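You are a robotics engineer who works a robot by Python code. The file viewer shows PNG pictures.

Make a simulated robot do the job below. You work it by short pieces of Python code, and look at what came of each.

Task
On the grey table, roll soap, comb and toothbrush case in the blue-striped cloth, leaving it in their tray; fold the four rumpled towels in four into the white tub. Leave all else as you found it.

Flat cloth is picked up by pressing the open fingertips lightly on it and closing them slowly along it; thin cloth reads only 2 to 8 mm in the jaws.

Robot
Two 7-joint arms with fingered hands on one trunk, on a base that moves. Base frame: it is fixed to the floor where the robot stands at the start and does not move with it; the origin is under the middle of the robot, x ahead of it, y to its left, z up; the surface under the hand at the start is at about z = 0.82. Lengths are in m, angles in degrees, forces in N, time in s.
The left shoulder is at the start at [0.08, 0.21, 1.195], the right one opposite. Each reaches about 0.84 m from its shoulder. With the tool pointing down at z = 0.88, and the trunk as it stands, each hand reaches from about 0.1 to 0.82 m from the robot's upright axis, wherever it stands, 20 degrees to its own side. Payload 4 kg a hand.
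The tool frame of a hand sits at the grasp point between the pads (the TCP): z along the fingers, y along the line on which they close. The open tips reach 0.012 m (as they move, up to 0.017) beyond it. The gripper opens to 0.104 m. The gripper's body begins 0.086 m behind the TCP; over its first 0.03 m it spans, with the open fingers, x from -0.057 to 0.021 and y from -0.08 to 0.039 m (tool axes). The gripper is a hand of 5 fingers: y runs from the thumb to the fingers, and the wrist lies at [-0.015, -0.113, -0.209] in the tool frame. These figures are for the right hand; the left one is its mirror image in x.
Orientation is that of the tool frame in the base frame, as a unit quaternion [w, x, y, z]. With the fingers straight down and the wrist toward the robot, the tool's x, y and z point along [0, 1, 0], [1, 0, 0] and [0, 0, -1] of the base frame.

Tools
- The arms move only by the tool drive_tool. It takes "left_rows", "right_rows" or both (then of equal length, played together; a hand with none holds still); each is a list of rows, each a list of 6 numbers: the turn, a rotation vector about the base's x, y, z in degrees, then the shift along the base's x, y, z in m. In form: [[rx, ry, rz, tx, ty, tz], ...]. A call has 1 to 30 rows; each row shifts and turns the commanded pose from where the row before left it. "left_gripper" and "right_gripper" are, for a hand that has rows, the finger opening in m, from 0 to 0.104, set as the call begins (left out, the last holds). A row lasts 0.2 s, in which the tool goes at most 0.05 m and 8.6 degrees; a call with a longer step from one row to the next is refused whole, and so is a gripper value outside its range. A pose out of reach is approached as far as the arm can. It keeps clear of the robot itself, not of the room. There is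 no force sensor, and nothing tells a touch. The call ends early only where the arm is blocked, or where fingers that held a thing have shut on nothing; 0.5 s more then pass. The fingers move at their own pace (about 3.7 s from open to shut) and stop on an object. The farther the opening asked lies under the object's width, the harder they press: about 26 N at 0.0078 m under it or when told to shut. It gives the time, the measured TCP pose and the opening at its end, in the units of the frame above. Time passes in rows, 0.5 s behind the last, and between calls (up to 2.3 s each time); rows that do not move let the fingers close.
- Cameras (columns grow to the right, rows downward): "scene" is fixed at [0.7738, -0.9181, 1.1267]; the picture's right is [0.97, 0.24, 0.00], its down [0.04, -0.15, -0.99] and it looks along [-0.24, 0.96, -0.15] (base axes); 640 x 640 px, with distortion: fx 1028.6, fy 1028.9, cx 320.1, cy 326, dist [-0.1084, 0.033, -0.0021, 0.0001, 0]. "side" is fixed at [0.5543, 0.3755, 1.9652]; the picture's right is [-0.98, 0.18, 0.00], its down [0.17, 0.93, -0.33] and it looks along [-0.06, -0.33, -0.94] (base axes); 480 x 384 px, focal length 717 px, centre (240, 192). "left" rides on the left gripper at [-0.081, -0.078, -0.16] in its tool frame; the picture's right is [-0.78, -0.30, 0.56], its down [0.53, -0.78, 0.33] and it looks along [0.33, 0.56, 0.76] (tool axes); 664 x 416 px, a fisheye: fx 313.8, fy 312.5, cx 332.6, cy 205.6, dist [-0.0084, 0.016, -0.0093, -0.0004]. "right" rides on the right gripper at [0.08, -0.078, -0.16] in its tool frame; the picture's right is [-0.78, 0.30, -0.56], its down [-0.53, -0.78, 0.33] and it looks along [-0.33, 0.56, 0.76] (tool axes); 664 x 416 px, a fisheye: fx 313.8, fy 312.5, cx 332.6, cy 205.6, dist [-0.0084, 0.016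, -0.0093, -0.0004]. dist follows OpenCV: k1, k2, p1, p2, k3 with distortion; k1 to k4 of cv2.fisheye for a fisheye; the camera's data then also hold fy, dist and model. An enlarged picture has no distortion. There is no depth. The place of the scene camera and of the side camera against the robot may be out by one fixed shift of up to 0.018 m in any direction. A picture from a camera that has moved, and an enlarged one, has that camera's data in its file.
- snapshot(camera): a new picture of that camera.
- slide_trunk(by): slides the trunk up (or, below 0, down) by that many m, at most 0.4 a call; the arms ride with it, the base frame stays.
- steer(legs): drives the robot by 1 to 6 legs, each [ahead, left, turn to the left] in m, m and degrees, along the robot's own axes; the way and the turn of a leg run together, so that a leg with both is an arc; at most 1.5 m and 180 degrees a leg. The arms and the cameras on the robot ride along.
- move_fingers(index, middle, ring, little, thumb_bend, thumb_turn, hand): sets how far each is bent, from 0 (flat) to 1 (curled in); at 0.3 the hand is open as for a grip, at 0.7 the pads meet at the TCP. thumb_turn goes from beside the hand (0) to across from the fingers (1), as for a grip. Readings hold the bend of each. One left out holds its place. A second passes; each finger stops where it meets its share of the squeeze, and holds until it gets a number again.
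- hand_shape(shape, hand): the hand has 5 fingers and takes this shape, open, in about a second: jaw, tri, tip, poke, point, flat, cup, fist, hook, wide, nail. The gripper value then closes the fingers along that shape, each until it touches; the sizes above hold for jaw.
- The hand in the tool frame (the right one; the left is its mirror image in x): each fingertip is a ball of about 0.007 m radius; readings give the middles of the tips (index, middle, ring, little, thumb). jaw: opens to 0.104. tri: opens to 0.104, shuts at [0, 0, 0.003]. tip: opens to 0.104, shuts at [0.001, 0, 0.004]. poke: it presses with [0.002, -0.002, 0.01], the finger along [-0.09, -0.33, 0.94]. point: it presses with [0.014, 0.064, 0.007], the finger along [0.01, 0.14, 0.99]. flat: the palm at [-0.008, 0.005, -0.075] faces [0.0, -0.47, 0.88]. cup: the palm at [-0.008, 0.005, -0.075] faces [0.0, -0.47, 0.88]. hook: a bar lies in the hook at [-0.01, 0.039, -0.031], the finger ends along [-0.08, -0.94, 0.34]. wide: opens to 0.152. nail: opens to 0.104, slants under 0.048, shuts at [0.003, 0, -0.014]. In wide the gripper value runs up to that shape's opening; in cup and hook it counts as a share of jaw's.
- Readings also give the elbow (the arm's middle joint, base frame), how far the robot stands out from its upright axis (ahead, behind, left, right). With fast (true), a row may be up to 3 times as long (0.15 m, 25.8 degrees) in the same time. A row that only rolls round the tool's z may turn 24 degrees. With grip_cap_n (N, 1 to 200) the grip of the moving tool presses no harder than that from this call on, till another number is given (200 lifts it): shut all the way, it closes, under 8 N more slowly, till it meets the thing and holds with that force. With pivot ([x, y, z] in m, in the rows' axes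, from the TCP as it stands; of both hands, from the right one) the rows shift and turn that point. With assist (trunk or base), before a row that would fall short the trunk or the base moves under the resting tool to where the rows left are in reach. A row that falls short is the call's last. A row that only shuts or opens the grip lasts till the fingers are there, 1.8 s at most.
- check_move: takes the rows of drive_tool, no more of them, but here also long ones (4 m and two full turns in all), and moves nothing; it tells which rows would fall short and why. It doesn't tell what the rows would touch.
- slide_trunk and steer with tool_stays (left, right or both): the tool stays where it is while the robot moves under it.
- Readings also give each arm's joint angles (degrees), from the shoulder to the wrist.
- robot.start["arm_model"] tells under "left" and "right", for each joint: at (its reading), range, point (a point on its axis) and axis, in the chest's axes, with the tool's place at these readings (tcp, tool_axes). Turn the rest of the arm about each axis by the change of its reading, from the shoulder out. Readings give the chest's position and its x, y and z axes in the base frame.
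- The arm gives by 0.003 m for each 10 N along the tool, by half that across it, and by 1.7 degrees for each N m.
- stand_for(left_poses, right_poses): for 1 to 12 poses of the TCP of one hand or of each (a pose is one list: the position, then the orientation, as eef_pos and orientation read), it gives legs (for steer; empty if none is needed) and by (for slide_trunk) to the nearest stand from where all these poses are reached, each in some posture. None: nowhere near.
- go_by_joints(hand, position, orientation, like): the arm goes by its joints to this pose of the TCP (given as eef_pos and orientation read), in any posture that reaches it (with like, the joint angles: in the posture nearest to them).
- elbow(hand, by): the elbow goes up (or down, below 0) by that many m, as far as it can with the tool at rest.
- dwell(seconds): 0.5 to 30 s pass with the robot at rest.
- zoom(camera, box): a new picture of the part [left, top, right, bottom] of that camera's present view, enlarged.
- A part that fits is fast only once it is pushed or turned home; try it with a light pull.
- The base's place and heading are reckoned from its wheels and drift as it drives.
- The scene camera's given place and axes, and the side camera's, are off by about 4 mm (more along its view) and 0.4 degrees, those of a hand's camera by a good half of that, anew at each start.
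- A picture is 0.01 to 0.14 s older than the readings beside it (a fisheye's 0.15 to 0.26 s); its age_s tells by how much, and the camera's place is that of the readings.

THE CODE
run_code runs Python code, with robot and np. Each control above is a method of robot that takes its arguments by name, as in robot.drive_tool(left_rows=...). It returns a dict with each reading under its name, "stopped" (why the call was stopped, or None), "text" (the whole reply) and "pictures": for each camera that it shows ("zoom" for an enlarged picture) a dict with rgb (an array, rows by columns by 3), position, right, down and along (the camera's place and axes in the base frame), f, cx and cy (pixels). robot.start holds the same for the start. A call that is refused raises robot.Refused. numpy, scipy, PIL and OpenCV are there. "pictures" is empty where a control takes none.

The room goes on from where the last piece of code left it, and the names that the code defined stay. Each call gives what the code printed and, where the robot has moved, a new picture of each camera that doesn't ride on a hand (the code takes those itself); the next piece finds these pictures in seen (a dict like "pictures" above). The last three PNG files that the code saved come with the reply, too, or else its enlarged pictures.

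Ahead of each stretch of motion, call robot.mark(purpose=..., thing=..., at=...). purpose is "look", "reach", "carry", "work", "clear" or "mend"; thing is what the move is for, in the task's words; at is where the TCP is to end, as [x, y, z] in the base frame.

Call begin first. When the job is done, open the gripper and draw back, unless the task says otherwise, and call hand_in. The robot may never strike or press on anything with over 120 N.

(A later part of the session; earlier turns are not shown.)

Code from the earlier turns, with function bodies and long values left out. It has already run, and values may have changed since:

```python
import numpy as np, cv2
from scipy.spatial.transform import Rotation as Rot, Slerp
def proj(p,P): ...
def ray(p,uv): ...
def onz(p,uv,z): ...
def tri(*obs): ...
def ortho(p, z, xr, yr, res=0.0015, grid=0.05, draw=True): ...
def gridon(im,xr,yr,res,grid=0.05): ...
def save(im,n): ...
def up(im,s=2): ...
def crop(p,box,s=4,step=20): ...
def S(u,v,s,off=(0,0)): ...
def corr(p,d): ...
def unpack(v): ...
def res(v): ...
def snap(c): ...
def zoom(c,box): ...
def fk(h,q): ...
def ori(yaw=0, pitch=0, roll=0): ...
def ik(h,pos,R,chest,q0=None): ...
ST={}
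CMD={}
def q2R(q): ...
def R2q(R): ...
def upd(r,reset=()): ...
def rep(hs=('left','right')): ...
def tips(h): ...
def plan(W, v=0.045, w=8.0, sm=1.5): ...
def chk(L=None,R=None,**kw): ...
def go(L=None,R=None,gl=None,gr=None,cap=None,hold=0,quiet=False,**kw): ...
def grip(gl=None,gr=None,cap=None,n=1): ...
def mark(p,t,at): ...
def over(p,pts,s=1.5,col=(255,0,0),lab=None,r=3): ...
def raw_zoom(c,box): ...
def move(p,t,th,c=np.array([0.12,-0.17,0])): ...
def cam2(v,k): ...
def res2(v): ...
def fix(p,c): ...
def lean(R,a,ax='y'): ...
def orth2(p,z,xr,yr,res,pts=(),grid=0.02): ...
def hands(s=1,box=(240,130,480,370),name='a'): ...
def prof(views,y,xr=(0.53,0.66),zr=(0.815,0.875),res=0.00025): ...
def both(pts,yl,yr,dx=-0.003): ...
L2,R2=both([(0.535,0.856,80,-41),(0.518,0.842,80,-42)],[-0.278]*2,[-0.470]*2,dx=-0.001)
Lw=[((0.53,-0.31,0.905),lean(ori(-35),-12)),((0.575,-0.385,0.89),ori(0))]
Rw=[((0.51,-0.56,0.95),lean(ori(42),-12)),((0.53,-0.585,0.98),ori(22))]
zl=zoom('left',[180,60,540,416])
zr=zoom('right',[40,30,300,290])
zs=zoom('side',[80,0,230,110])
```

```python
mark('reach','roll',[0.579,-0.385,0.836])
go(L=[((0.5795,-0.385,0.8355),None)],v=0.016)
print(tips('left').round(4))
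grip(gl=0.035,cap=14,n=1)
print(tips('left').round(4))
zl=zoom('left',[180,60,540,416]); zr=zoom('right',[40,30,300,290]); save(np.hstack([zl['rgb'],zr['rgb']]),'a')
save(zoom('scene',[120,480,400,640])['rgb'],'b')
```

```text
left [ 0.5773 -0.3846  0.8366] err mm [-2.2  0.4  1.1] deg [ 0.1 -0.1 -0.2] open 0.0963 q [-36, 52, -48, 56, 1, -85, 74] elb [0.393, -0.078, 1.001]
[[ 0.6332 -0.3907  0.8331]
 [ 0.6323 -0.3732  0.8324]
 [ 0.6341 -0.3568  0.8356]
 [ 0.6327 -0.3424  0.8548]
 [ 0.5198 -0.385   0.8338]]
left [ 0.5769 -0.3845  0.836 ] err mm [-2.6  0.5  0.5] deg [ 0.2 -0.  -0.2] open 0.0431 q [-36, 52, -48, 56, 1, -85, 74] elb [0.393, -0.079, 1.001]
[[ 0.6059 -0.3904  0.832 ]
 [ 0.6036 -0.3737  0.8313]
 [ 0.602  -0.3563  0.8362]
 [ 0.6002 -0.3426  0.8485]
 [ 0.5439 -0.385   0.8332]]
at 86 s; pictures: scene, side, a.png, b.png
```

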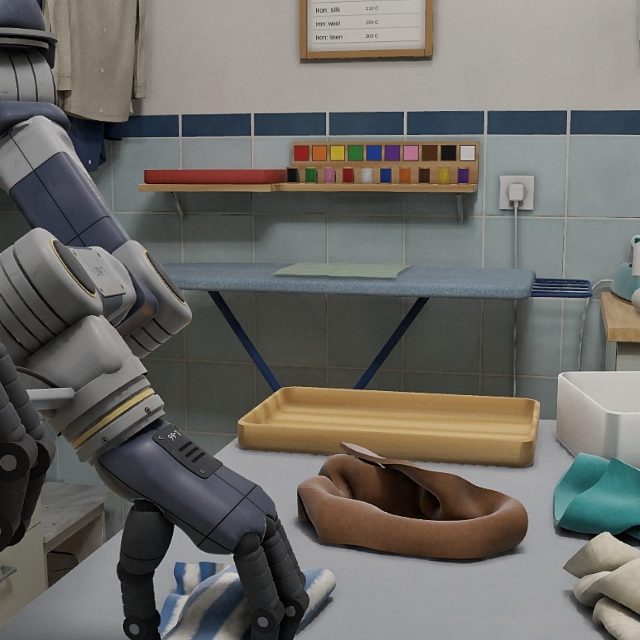

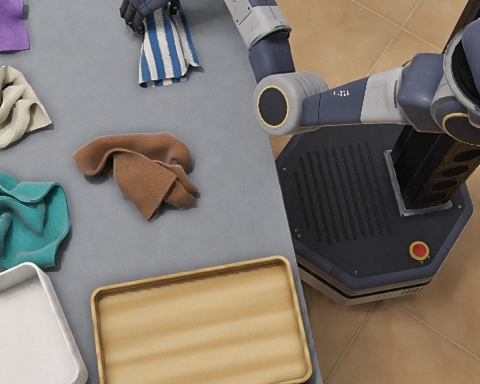

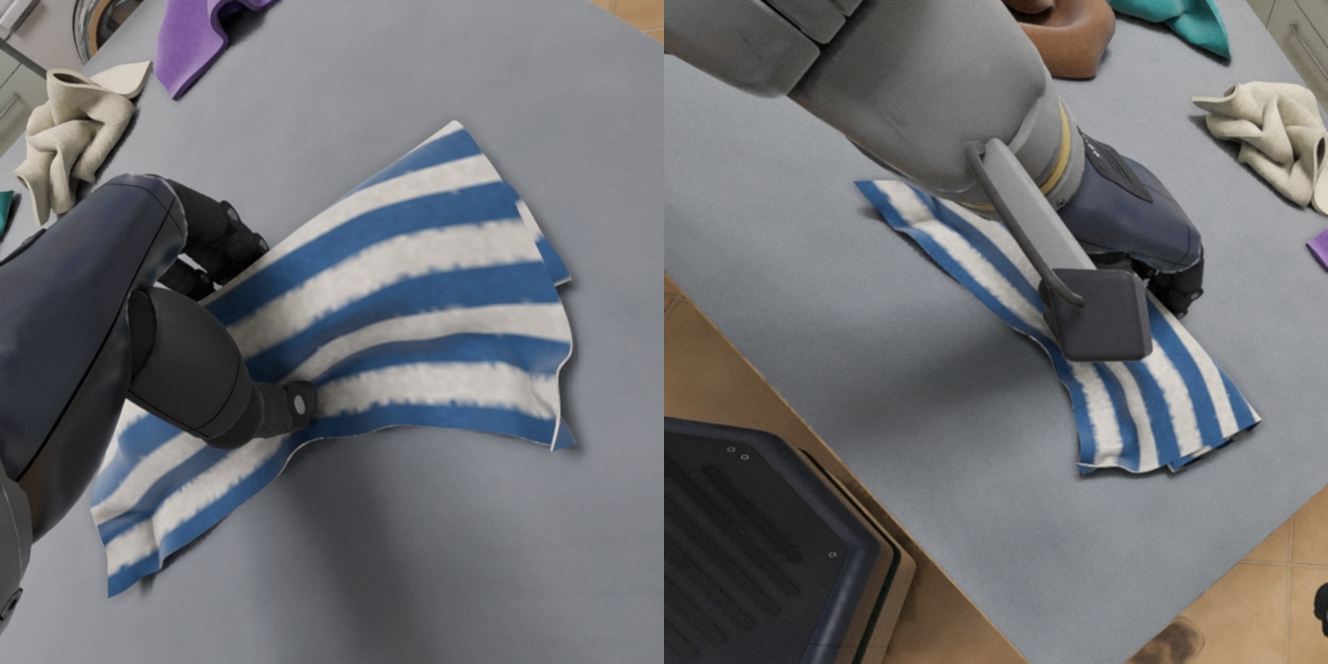

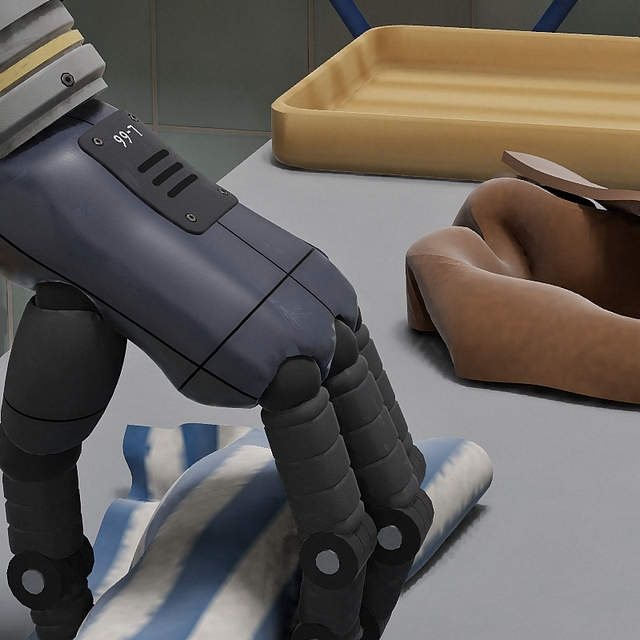

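```python
mark('carry','roll',[0.579,0.17,0.89])
go(L=[((0.5795,-0.385,0.885),None),((0.582,-0.34,0.925),ori(-6))],v=[0.016,0.03])
zl=zoom('left',[180,60,540,416]); zr=zoom('right',[40,10,340,290]); save(np.hstack([zl['rgb'],zr['rgb']]),'a')
save(zoom('scene',[100,380,400,640])['rgb'],'b')
```

```text
left [ 0.5791 -0.3391  0.9265] err mm [-2.9  0.9  1.5] deg [ 0.2  0.3 -0. ] open 0.0434 q [-25, 54, -48, 76, 6, -97, 61] elb [0.417, -0.044, 1.007]
at 88 s; pictures: scene, side, a.png, b.png
```

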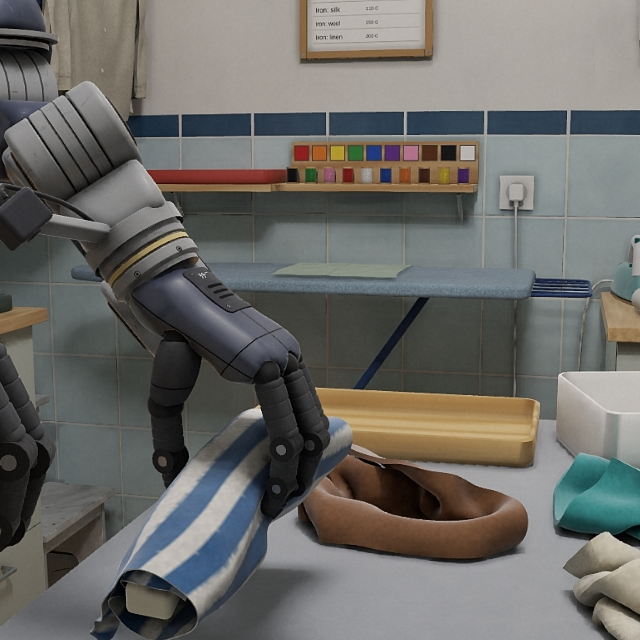

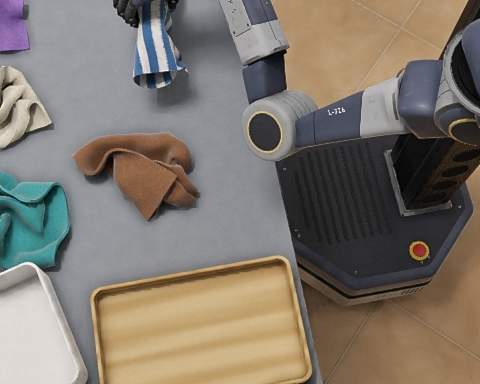

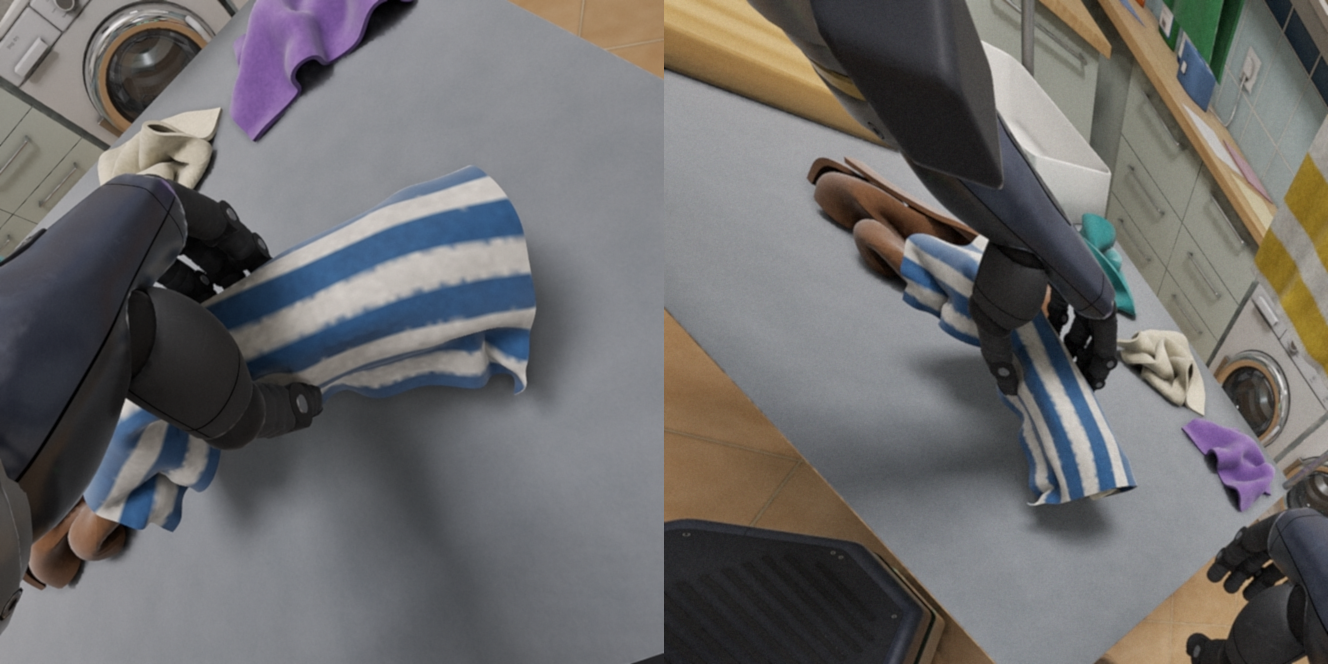

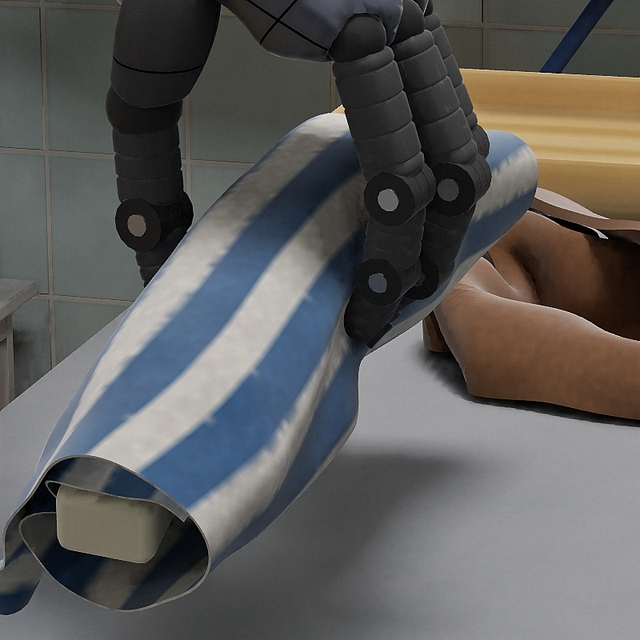

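```python
zs=zoom('scene',[60,380,400,640]); Rh=q2R(ST['left_orientation']); p=np.array(ST['left_eef_pos'])
pts=[p+Rh.apply([x,y,z]) for x in(-0.081,) for y in (-0.026,0) for z in (-0.005,0.015)]
save(over(zs,pts),'a')
zb=zoom('scene',[100,380,400,640])
zr=zoom('right',[150,140,290,280]); save(zr['rgb'],'b')
for yy in (-0.40,-0.42,-0.44):
    d=ray(zb,(105,525)); o=zb['position']; print(o+d*(yy-o[1])/d[1])
zd=zoom('side',[100,0,230,110]); save(ortho(zd,0.92,(0.46,0.68),(-0.40,-0.15),0.0005,0.02),'c')
print(ST['left_opening'],tips('left').round(4))
```

```text
[ 0.54886348 -0.4         0.87565983]
[ 0.5576866  -0.42        0.88529607]
[ 0.56650971 -0.44        0.89493231]
0.0434 [[ 0.6073 -0.3479  0.9223]
 [ 0.6064 -0.3307  0.9228]
 [ 0.6069 -0.3136  0.9265]
 [ 0.6062 -0.2985  0.9389]
 [ 0.5447 -0.3378  0.9238]]
at 90 s; pictures: a.png, b.png, c.png
```

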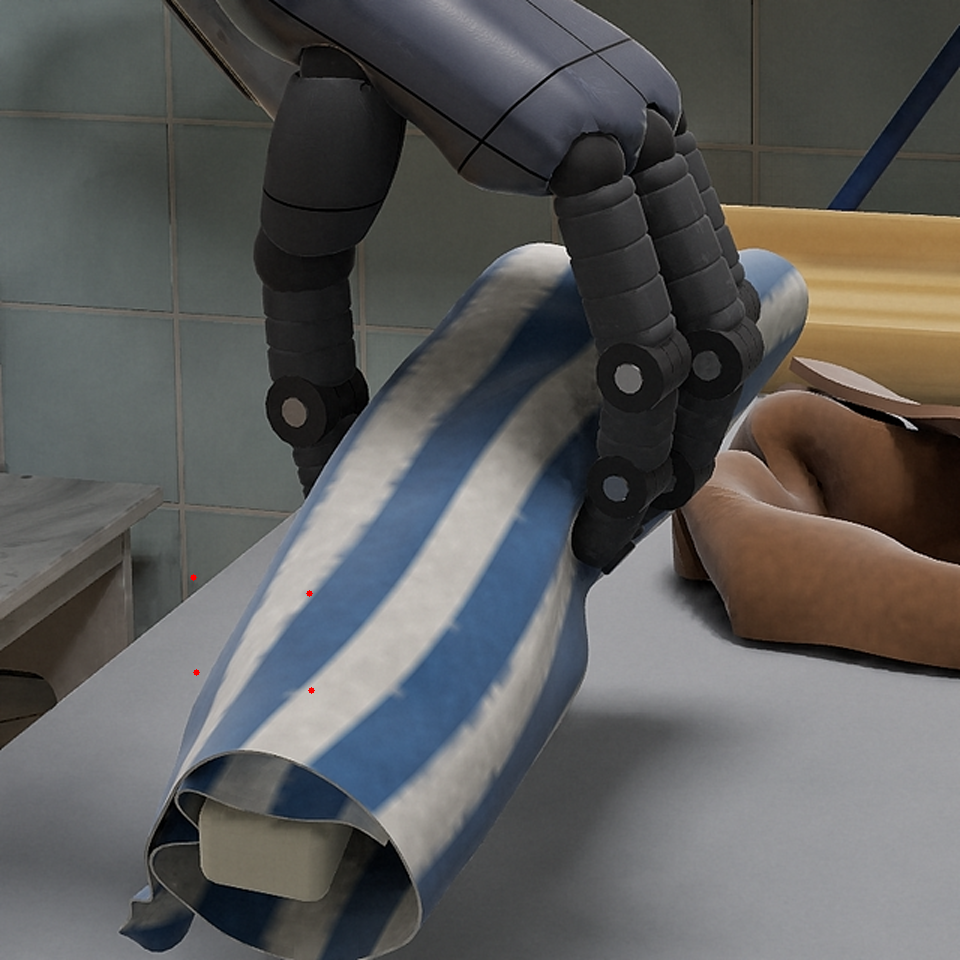

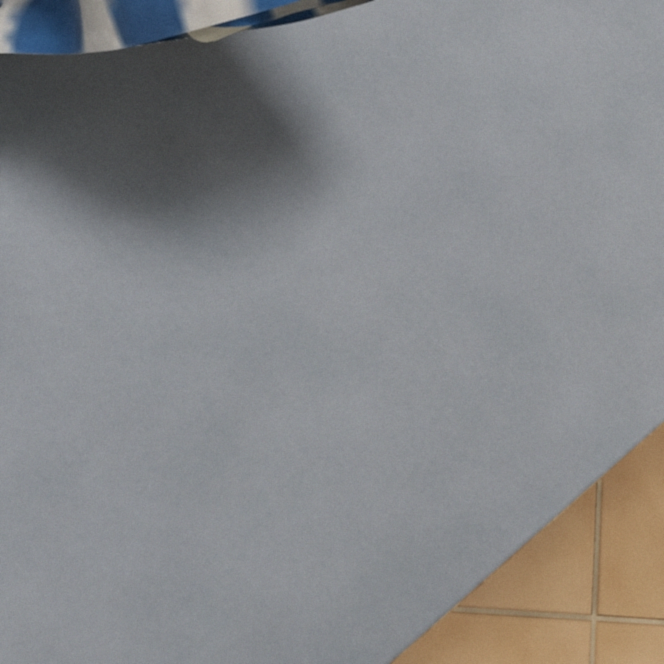

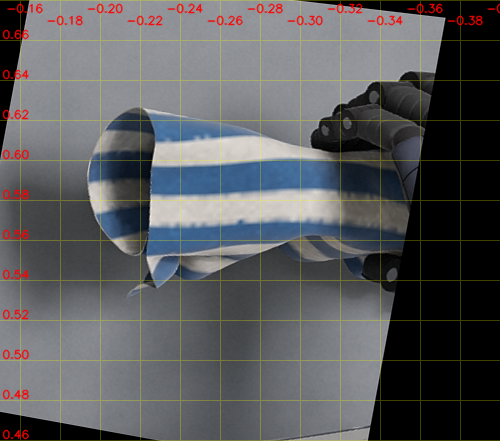

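```python
save(zb['rgb'],'a')
d=ray(zs,S(265,850,1.5)); o=zs['position']; print(o+d*(-0.42-o[1])/d[1])
zr=zoom('right',[130,60,280,210]); save(up(zr['rgb'],1.4),'b')
zl=zoom('left',[340,100,500,260]); save(up(zl['rgb'],1.4),'c')
```

```text
[ 0.55997935 -0.42        0.87667301]
at 90 s; pictures: a.png, b.png, c.png
```

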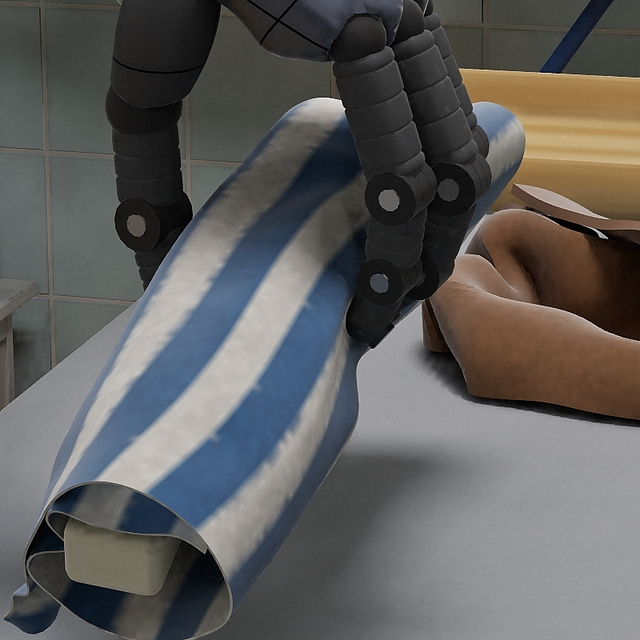

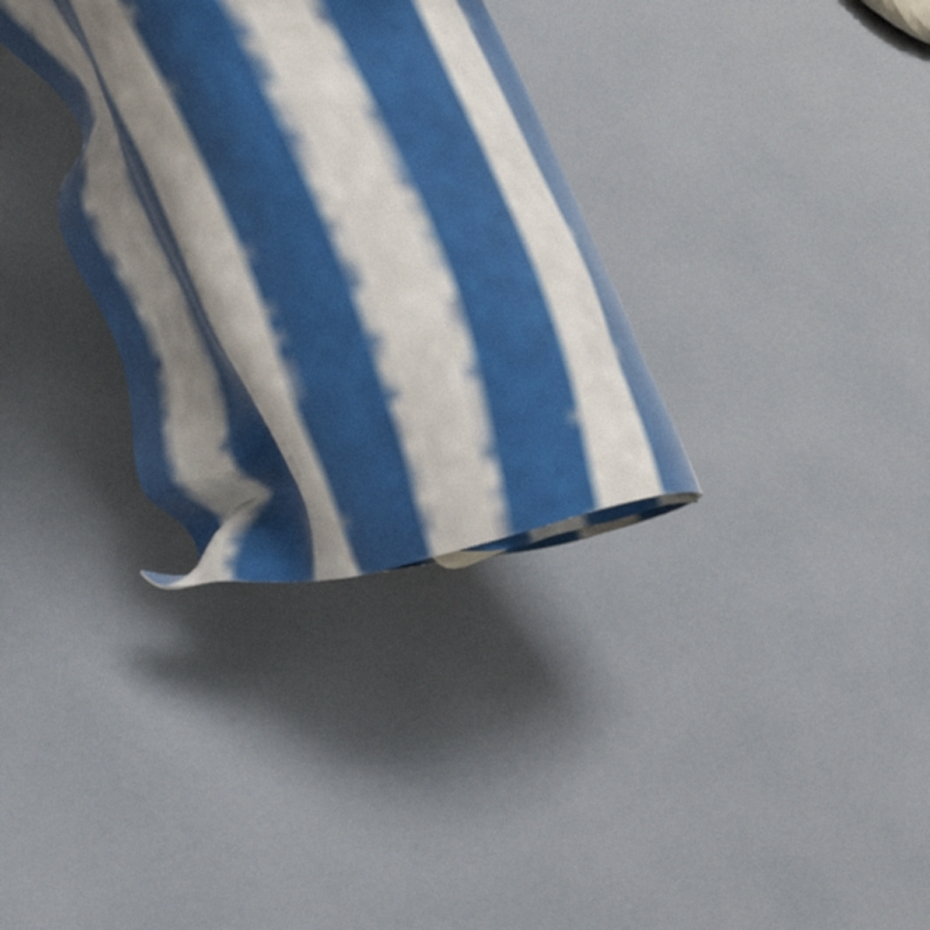

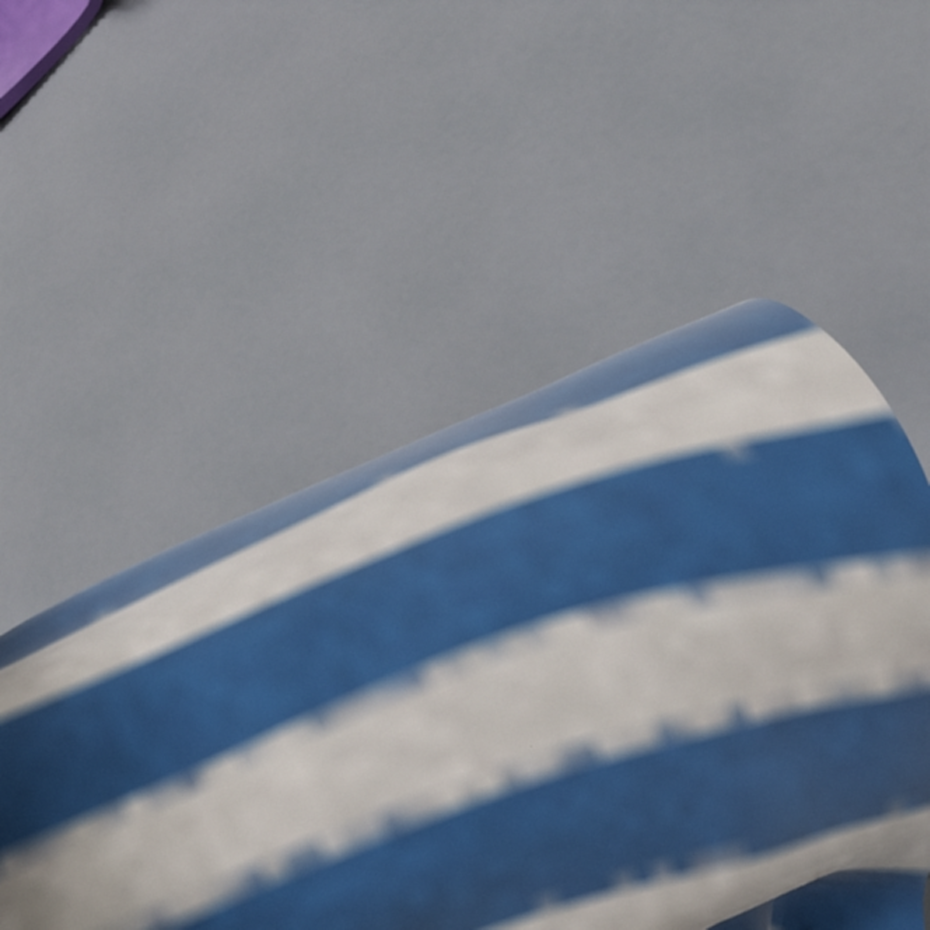

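```python
print('soap corner',tri((zb,(70,578)),(zr,S(447,567,1.4))))
print('rim far',tri((zb,(232,600)),(zr,S(700,497,1.4))))
print('tail corner',tri((zb,(5,622)),(zr,S(143,573,1.4))))
mark('mend','roll',[0.582,-0.345,0.838])
go(L=[((0.582,-0.343,0.875),ori(-3)),((0.582,-0.348,0.8375),ori(0))],v=[0.022,0.014])
zl=zoom('left',[180,60,540,416]); zr=zoom('right',[40,10,300,270]); save(np.hstack([zl['rgb'],zr['rgb']]),'a')
zd=zoom('side',[90,0,240,130]); save(ortho(zd,0.835,(0.46,0.68),(-0.44,-0.15),0.0005,0.02),'c')
```

```text
soap corner (array([ 0.55477788, -0.43628877,  0.87760704]), [0.0, 0.0])
rim far (array([ 0.60472885, -0.44752034,  0.88423333]), [0.002, 0.002])
tail corner (array([ 0.52014966, -0.40292097,  0.84582073]), [0.0009, 0.0009])
left [ 0.5802 -0.3474  0.8386] err mm [-1.8  0.6  1.1] deg [ 0.4 -0.2 -0.2] open 0.0316 q [-28, 48, -51, 66, 0, -88, 72] elb [0.395, -0.045, 0.985]
at 93 s; pictures: scene, side, a.png, c.png
```

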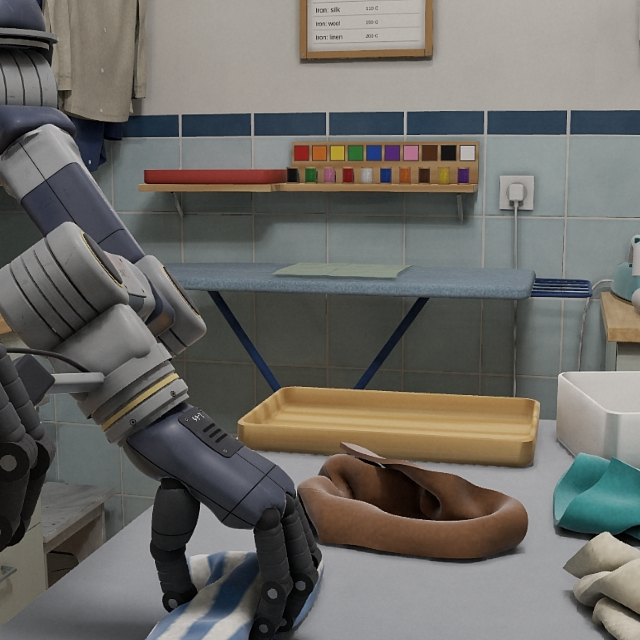

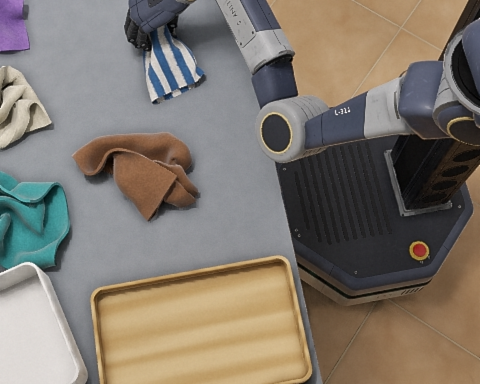

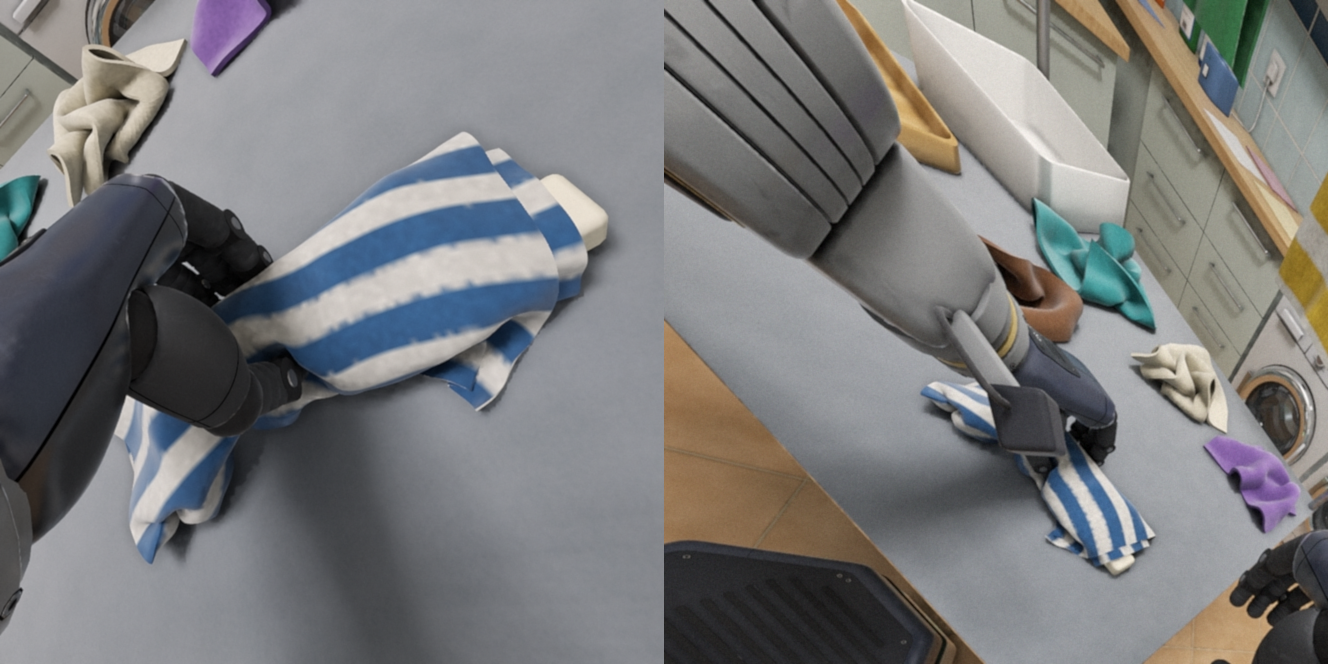

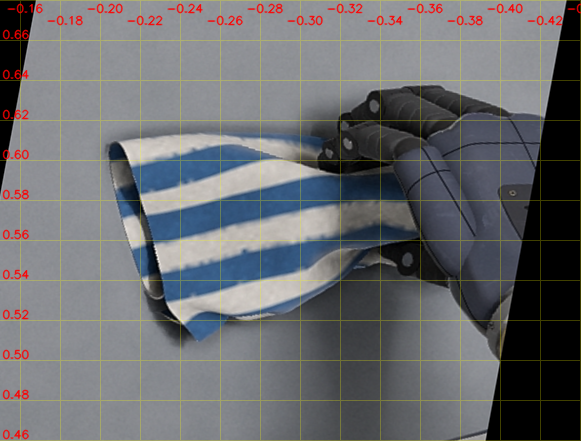

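```python
mark('mend','roll',[0.575,-0.31,0.90])
go(L=[((0.5815,-0.348,0.840),None),((0.578,-0.335,0.885),None),((0.575,-0.30,0.915),ori(-8))],v=[0.0004,0.018,0.03],gl=0.085,sm=1.0)
robot.dwell(seconds=1.0)
zl=zoom('left',[200,40,560,400]); zr=zoom('right',[70,70,250,250]); save(np.hstack([zl['rgb'],zr['rgb']]),'a')
zd=zoom('side',[90,0,240,130]); xr=(0.47,0.67); yr=(-0.52,-0.17)
save(np.vstack([np.hstack([ortho(zd,0.84,xr,yr,0.0005,0.02),ortho(zl,0.84,xr,yr,0.0005,0.02)]),np.hstack([ortho(zr,0.84,xr,yr,0.0005,0.02)]*2)]),'b')
save(zoom('scene',[100,480,400,640])['rgb'],'c')
```

```text
left [ 0.5722 -0.2993  0.9162] err mm [-2.8  0.7  1.2] deg [-0.  -0.  -0.3] open 0.0846 q [-17, 48, -51, 86, 5, -98, 58] elb [0.408, -0.006, 0.985]
at 97 s; pictures: scene, side, a.png, b.png, c.png
```

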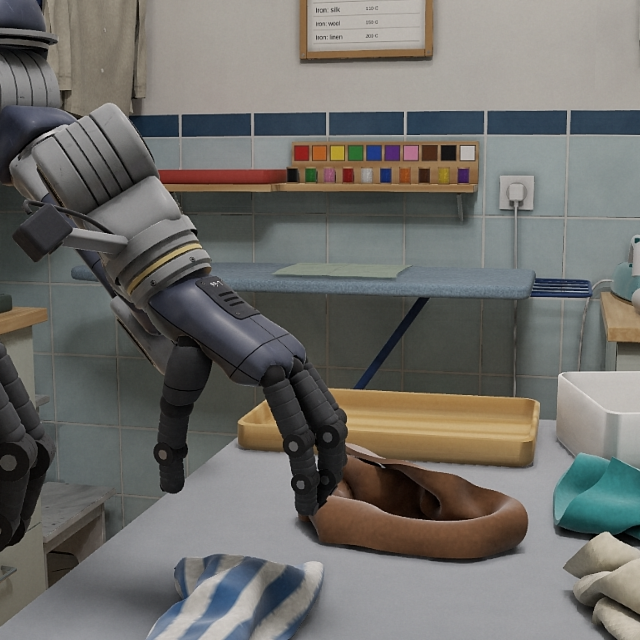

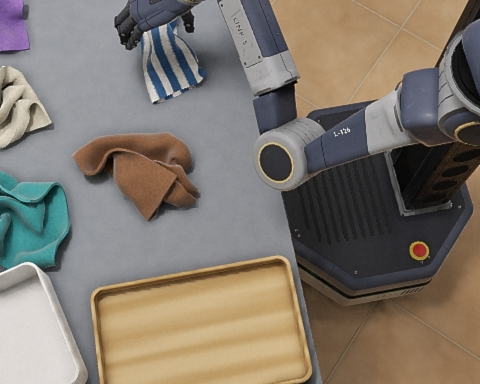

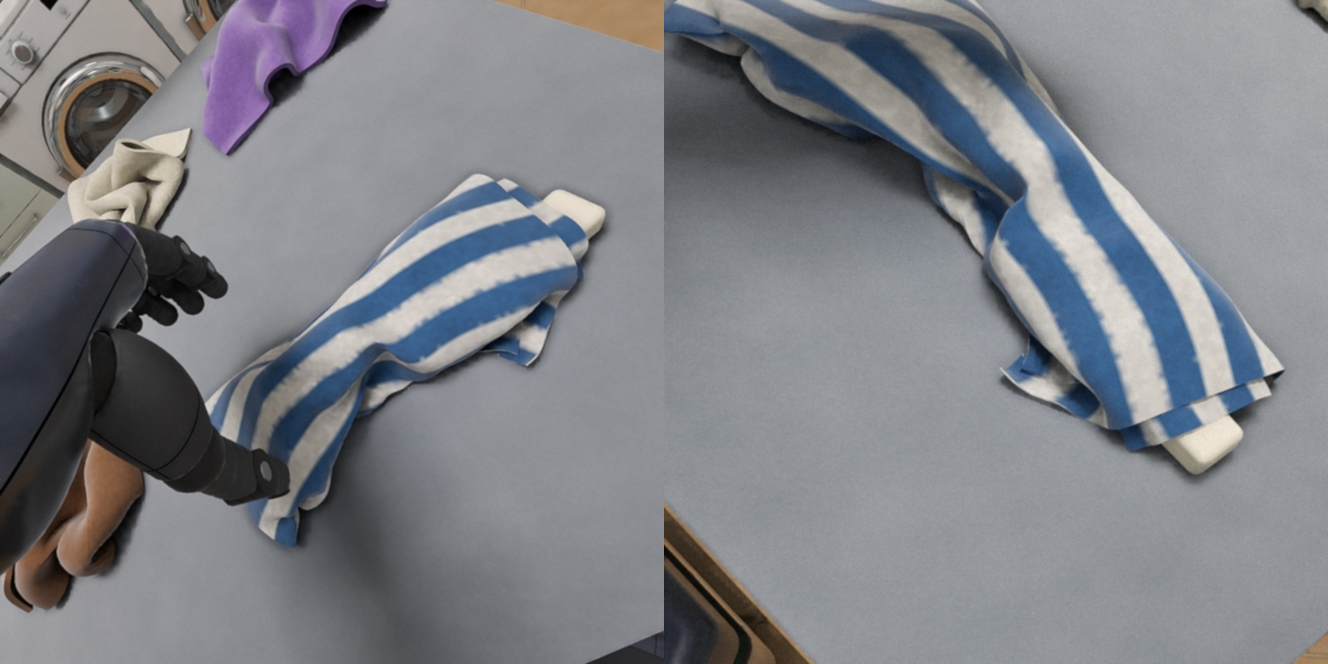

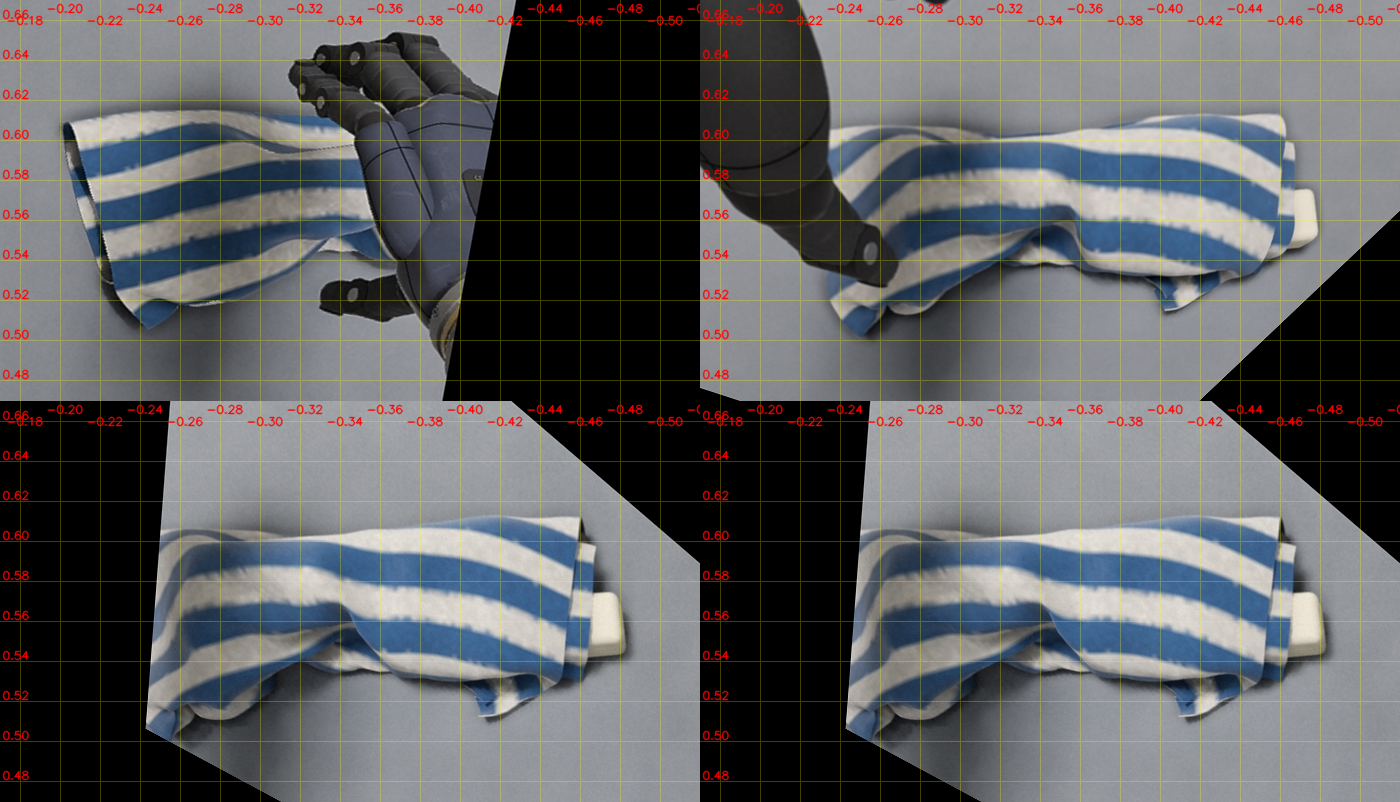

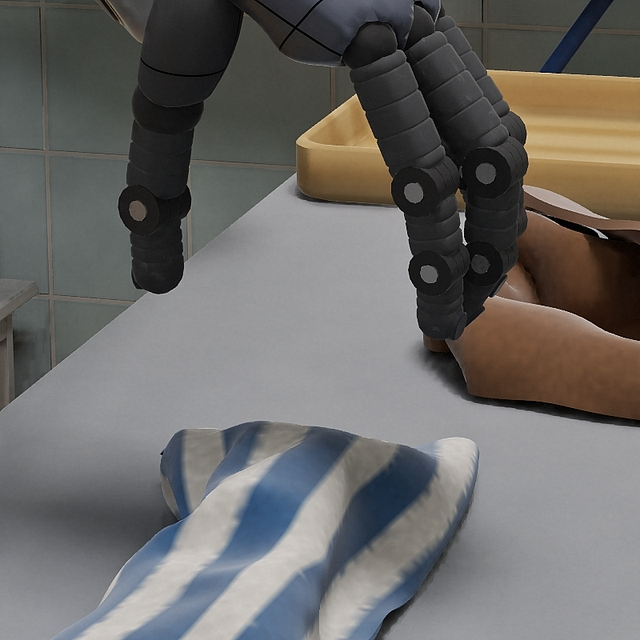

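```python
def sweep(views,y,xr=(0.50,0.63),zr=(0.815,0.885),res=0.0004):
    return prof(views,y,xr,zr,res)
zsc=zoom('scene',[130,470,350,640]); zl=zoom('left',[260,100,520,360]); zr=zoom('right',[30,40,250,260])
rows=[]
for y in (-0.25,-0.28,-0.31,-0.34,-0.37):
    rows.append(np.hstack([sweep([zl,zd],y),sweep([zr,zsc],y),sweep([zr,zd],y),sweep([zl,zsc],y)]))
save(np.vstack(rows),'a'); save(np.hstack([zl['rgb'],zr['rgb']]),'b'); save(up(zoom('side',[125,20,225,110])['rgb'],2),'c')
```

```text
at 97 s; pictures: a.png, b.png, c.png
```

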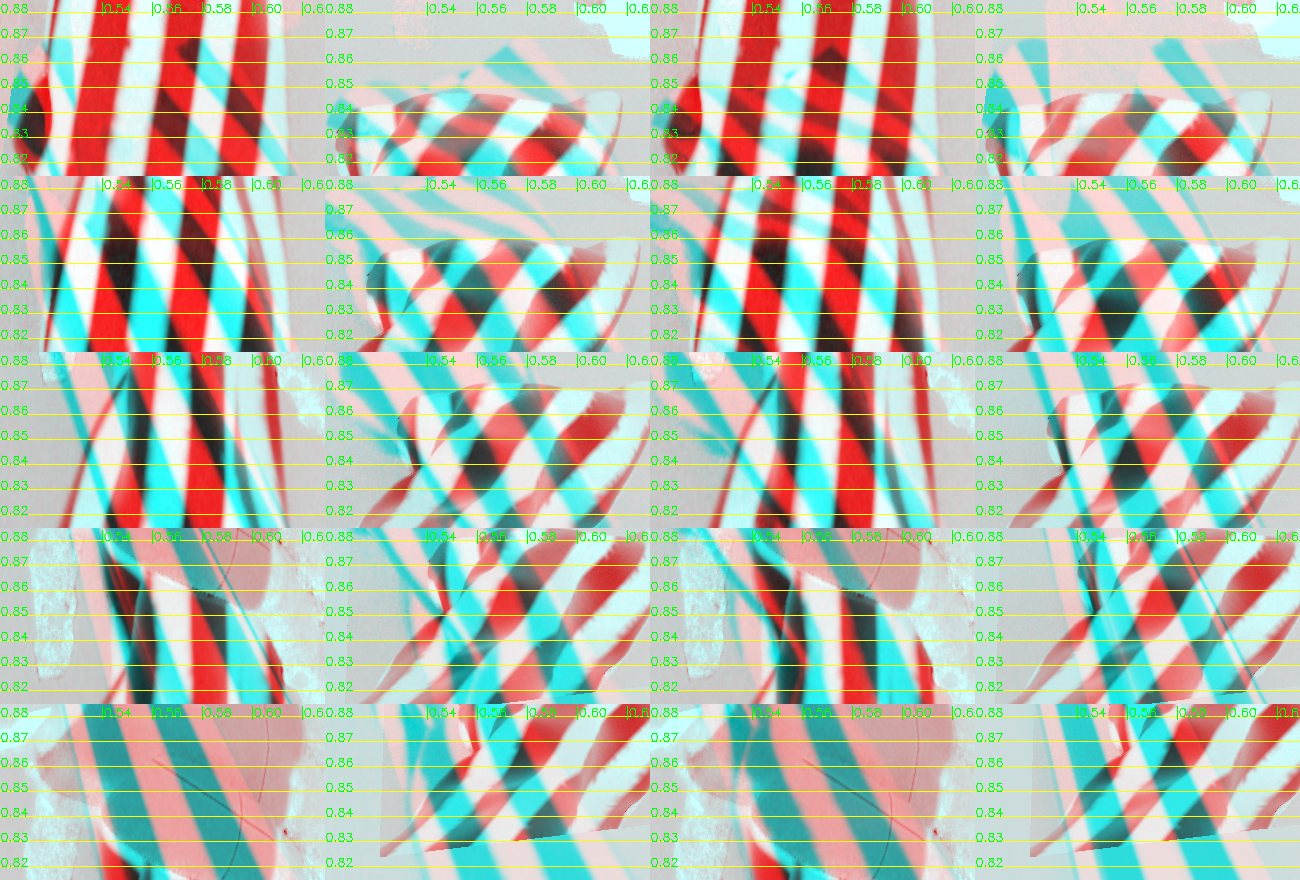

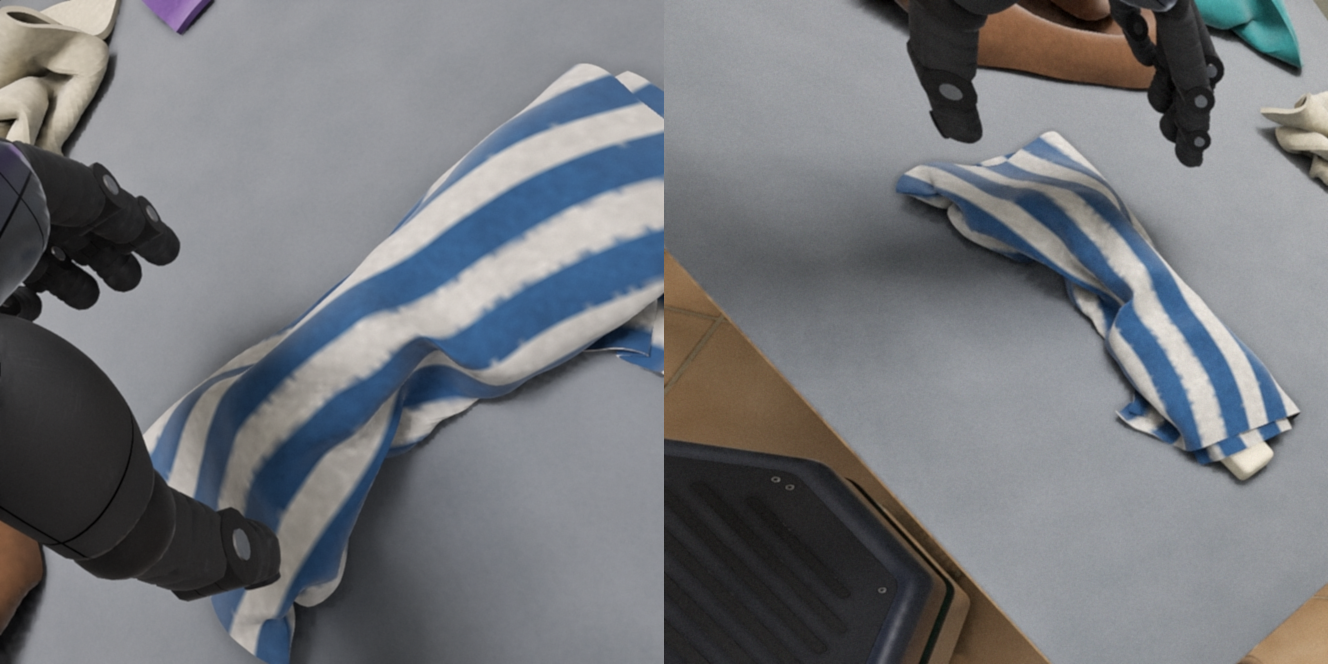

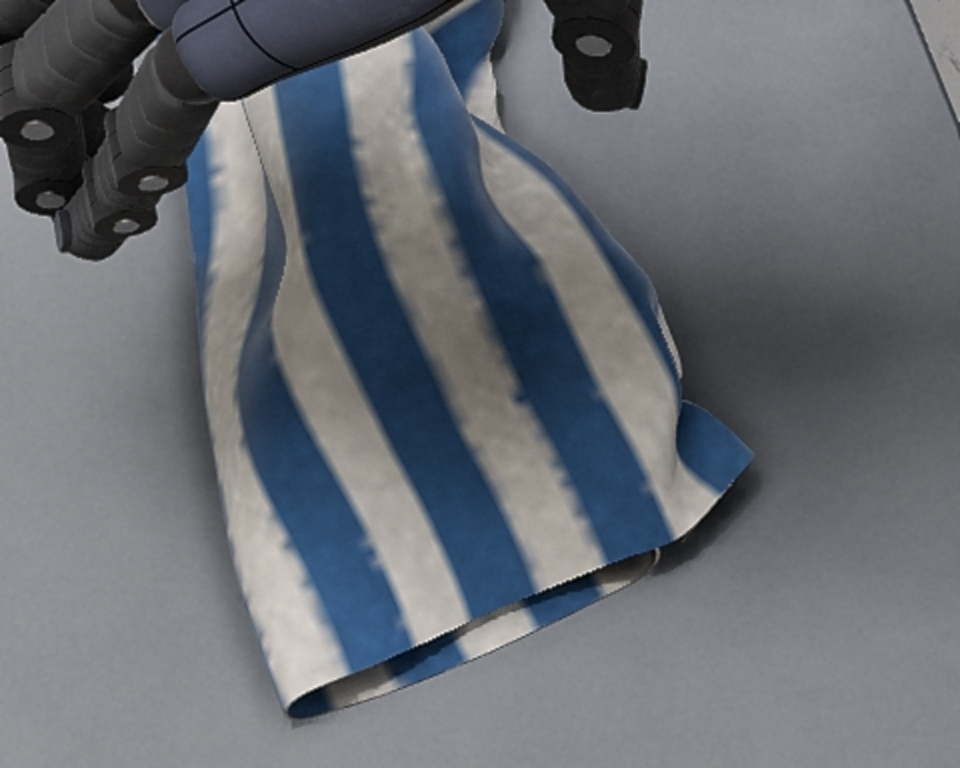

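```python
def frame(zdir,ydir):
    z=np.array(zdir,float); z/=np.linalg.norm(z); y=np.array(ydir,float); y-=z*(y@z); y/=np.linalg.norm(y); return Rot.from_matrix(np.array([np.cross(y,z),y,z]).T)
Rp=frame([0,1,0],[0,0,-1]); tipo=np.array([0.014,0.063,0.0])
def PT(p): return (np.array(p)-Rp.apply(tipo),Rp)
print(PT((0.56,-0.53,0.85))[0], np.degrees((Rp*CMD['right'][1].inv()).as_rotvec()))
chk(R=[PT((0.561,-0.55,0.875)),PT((0.561,-0.50,0.835)),PT((0.558,-0.41,0.835))])
for yy in (-0.55,-0.41): print(ik('right',*PT((0.56,yy,0.835)),np.array(ST['chest position']),[60,60,-50,70,80,-90,90]))
```

```text
[ 0.546 -0.53   0.913] [ 57.4349577   85.15082652 -85.15082652]
22 rows: every row is in reach
right fingertips at the last pose, as now bent (base frame): [[0.549, -0.405, 0.872], [0.532, -0.405, 0.872], [0.515, -0.409, 0.871], [0.5, -0.421, 0.868], [0.543, -0.406, 0.927]]
(array([ 73.17274947,  70.63960206, -95.86615759,  45.7532291 ,
       126.72304475, -98.05065311,  61.03219537]), np.float64(0.00104938235286753), np.float64(0.0008230050051271894), array([ 0.26184134, -0.65652614,  1.09758926]))
(array([  74.53173172,   76.14796859, -111.79329115,   75.69441803,
        137.93261124,  -71.45242594,   73.49504925]), np.float64(0.0009243816589040354), np.float64(0.0006173461027930646), array([ 0.25894638, -0.66659682,  1.13049532]))
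at 97 s; pictures: scene, side
```

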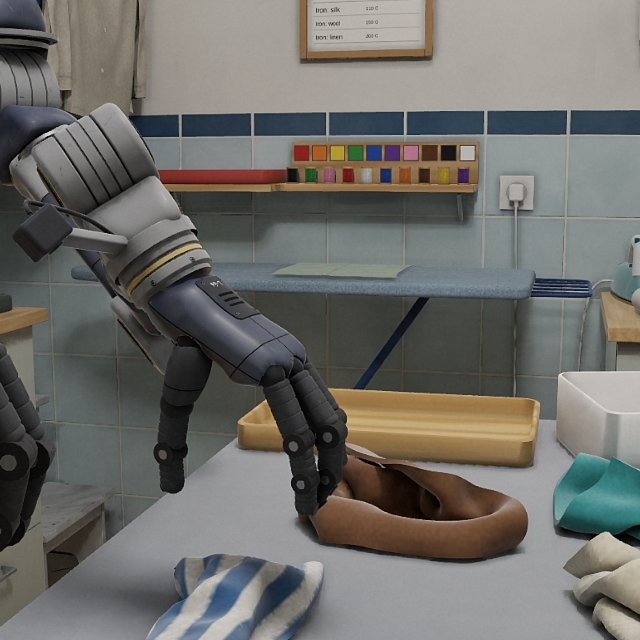

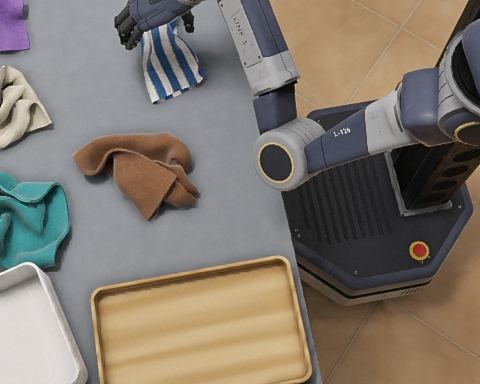

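```python
mark('mend','soap',PT((0.561,-0.50,0.845))[0])
r=robot.hand_shape(shape='point',hand='right'); upd(r); print(ST['right_fingertips'])
tipo=np.array(ST['right_fingertips'][0])
go(R=[PT((0.562,-0.535,0.868)),PT((0.562,-0.505,0.845))],v=[0.04,0.018])
print(tips('right').round(4))
zl=zoom('left',[330,20,560,250]); pr=snap('right'); save(np.hstack([over(zl,tips('right'),1),over(zoom('right',[150,80,450,380]),tips('right'),1)]),'a')
```

```text
[[0.0137, 0.0638, 0.0005], [-0.0099, -0.008, -0.0522], [-0.0253, -0.0103, -0.0577], [-0.0378, -0.0097, -0.0621], [0.0193, 0.033, -0.0264]]
right [ 0.5482 -0.504   0.9097] err mm [-0.1  1.5  0.9] deg [0.2 0.2 0.2] open 0.0 q [75, 57, -71, 59, 104, -105, 75] elb [0.245, -0.622, 1.027]
[[ 0.5617 -0.5041  0.8475]
 [ 0.5381 -0.5605  0.9173]
 [ 0.5237 -0.5663  0.9198]
 [ 0.5123 -0.5707  0.919 ]
 [ 0.5657 -0.5305  0.8797]]
at 104 s; pictures: scene, side, a.png
```

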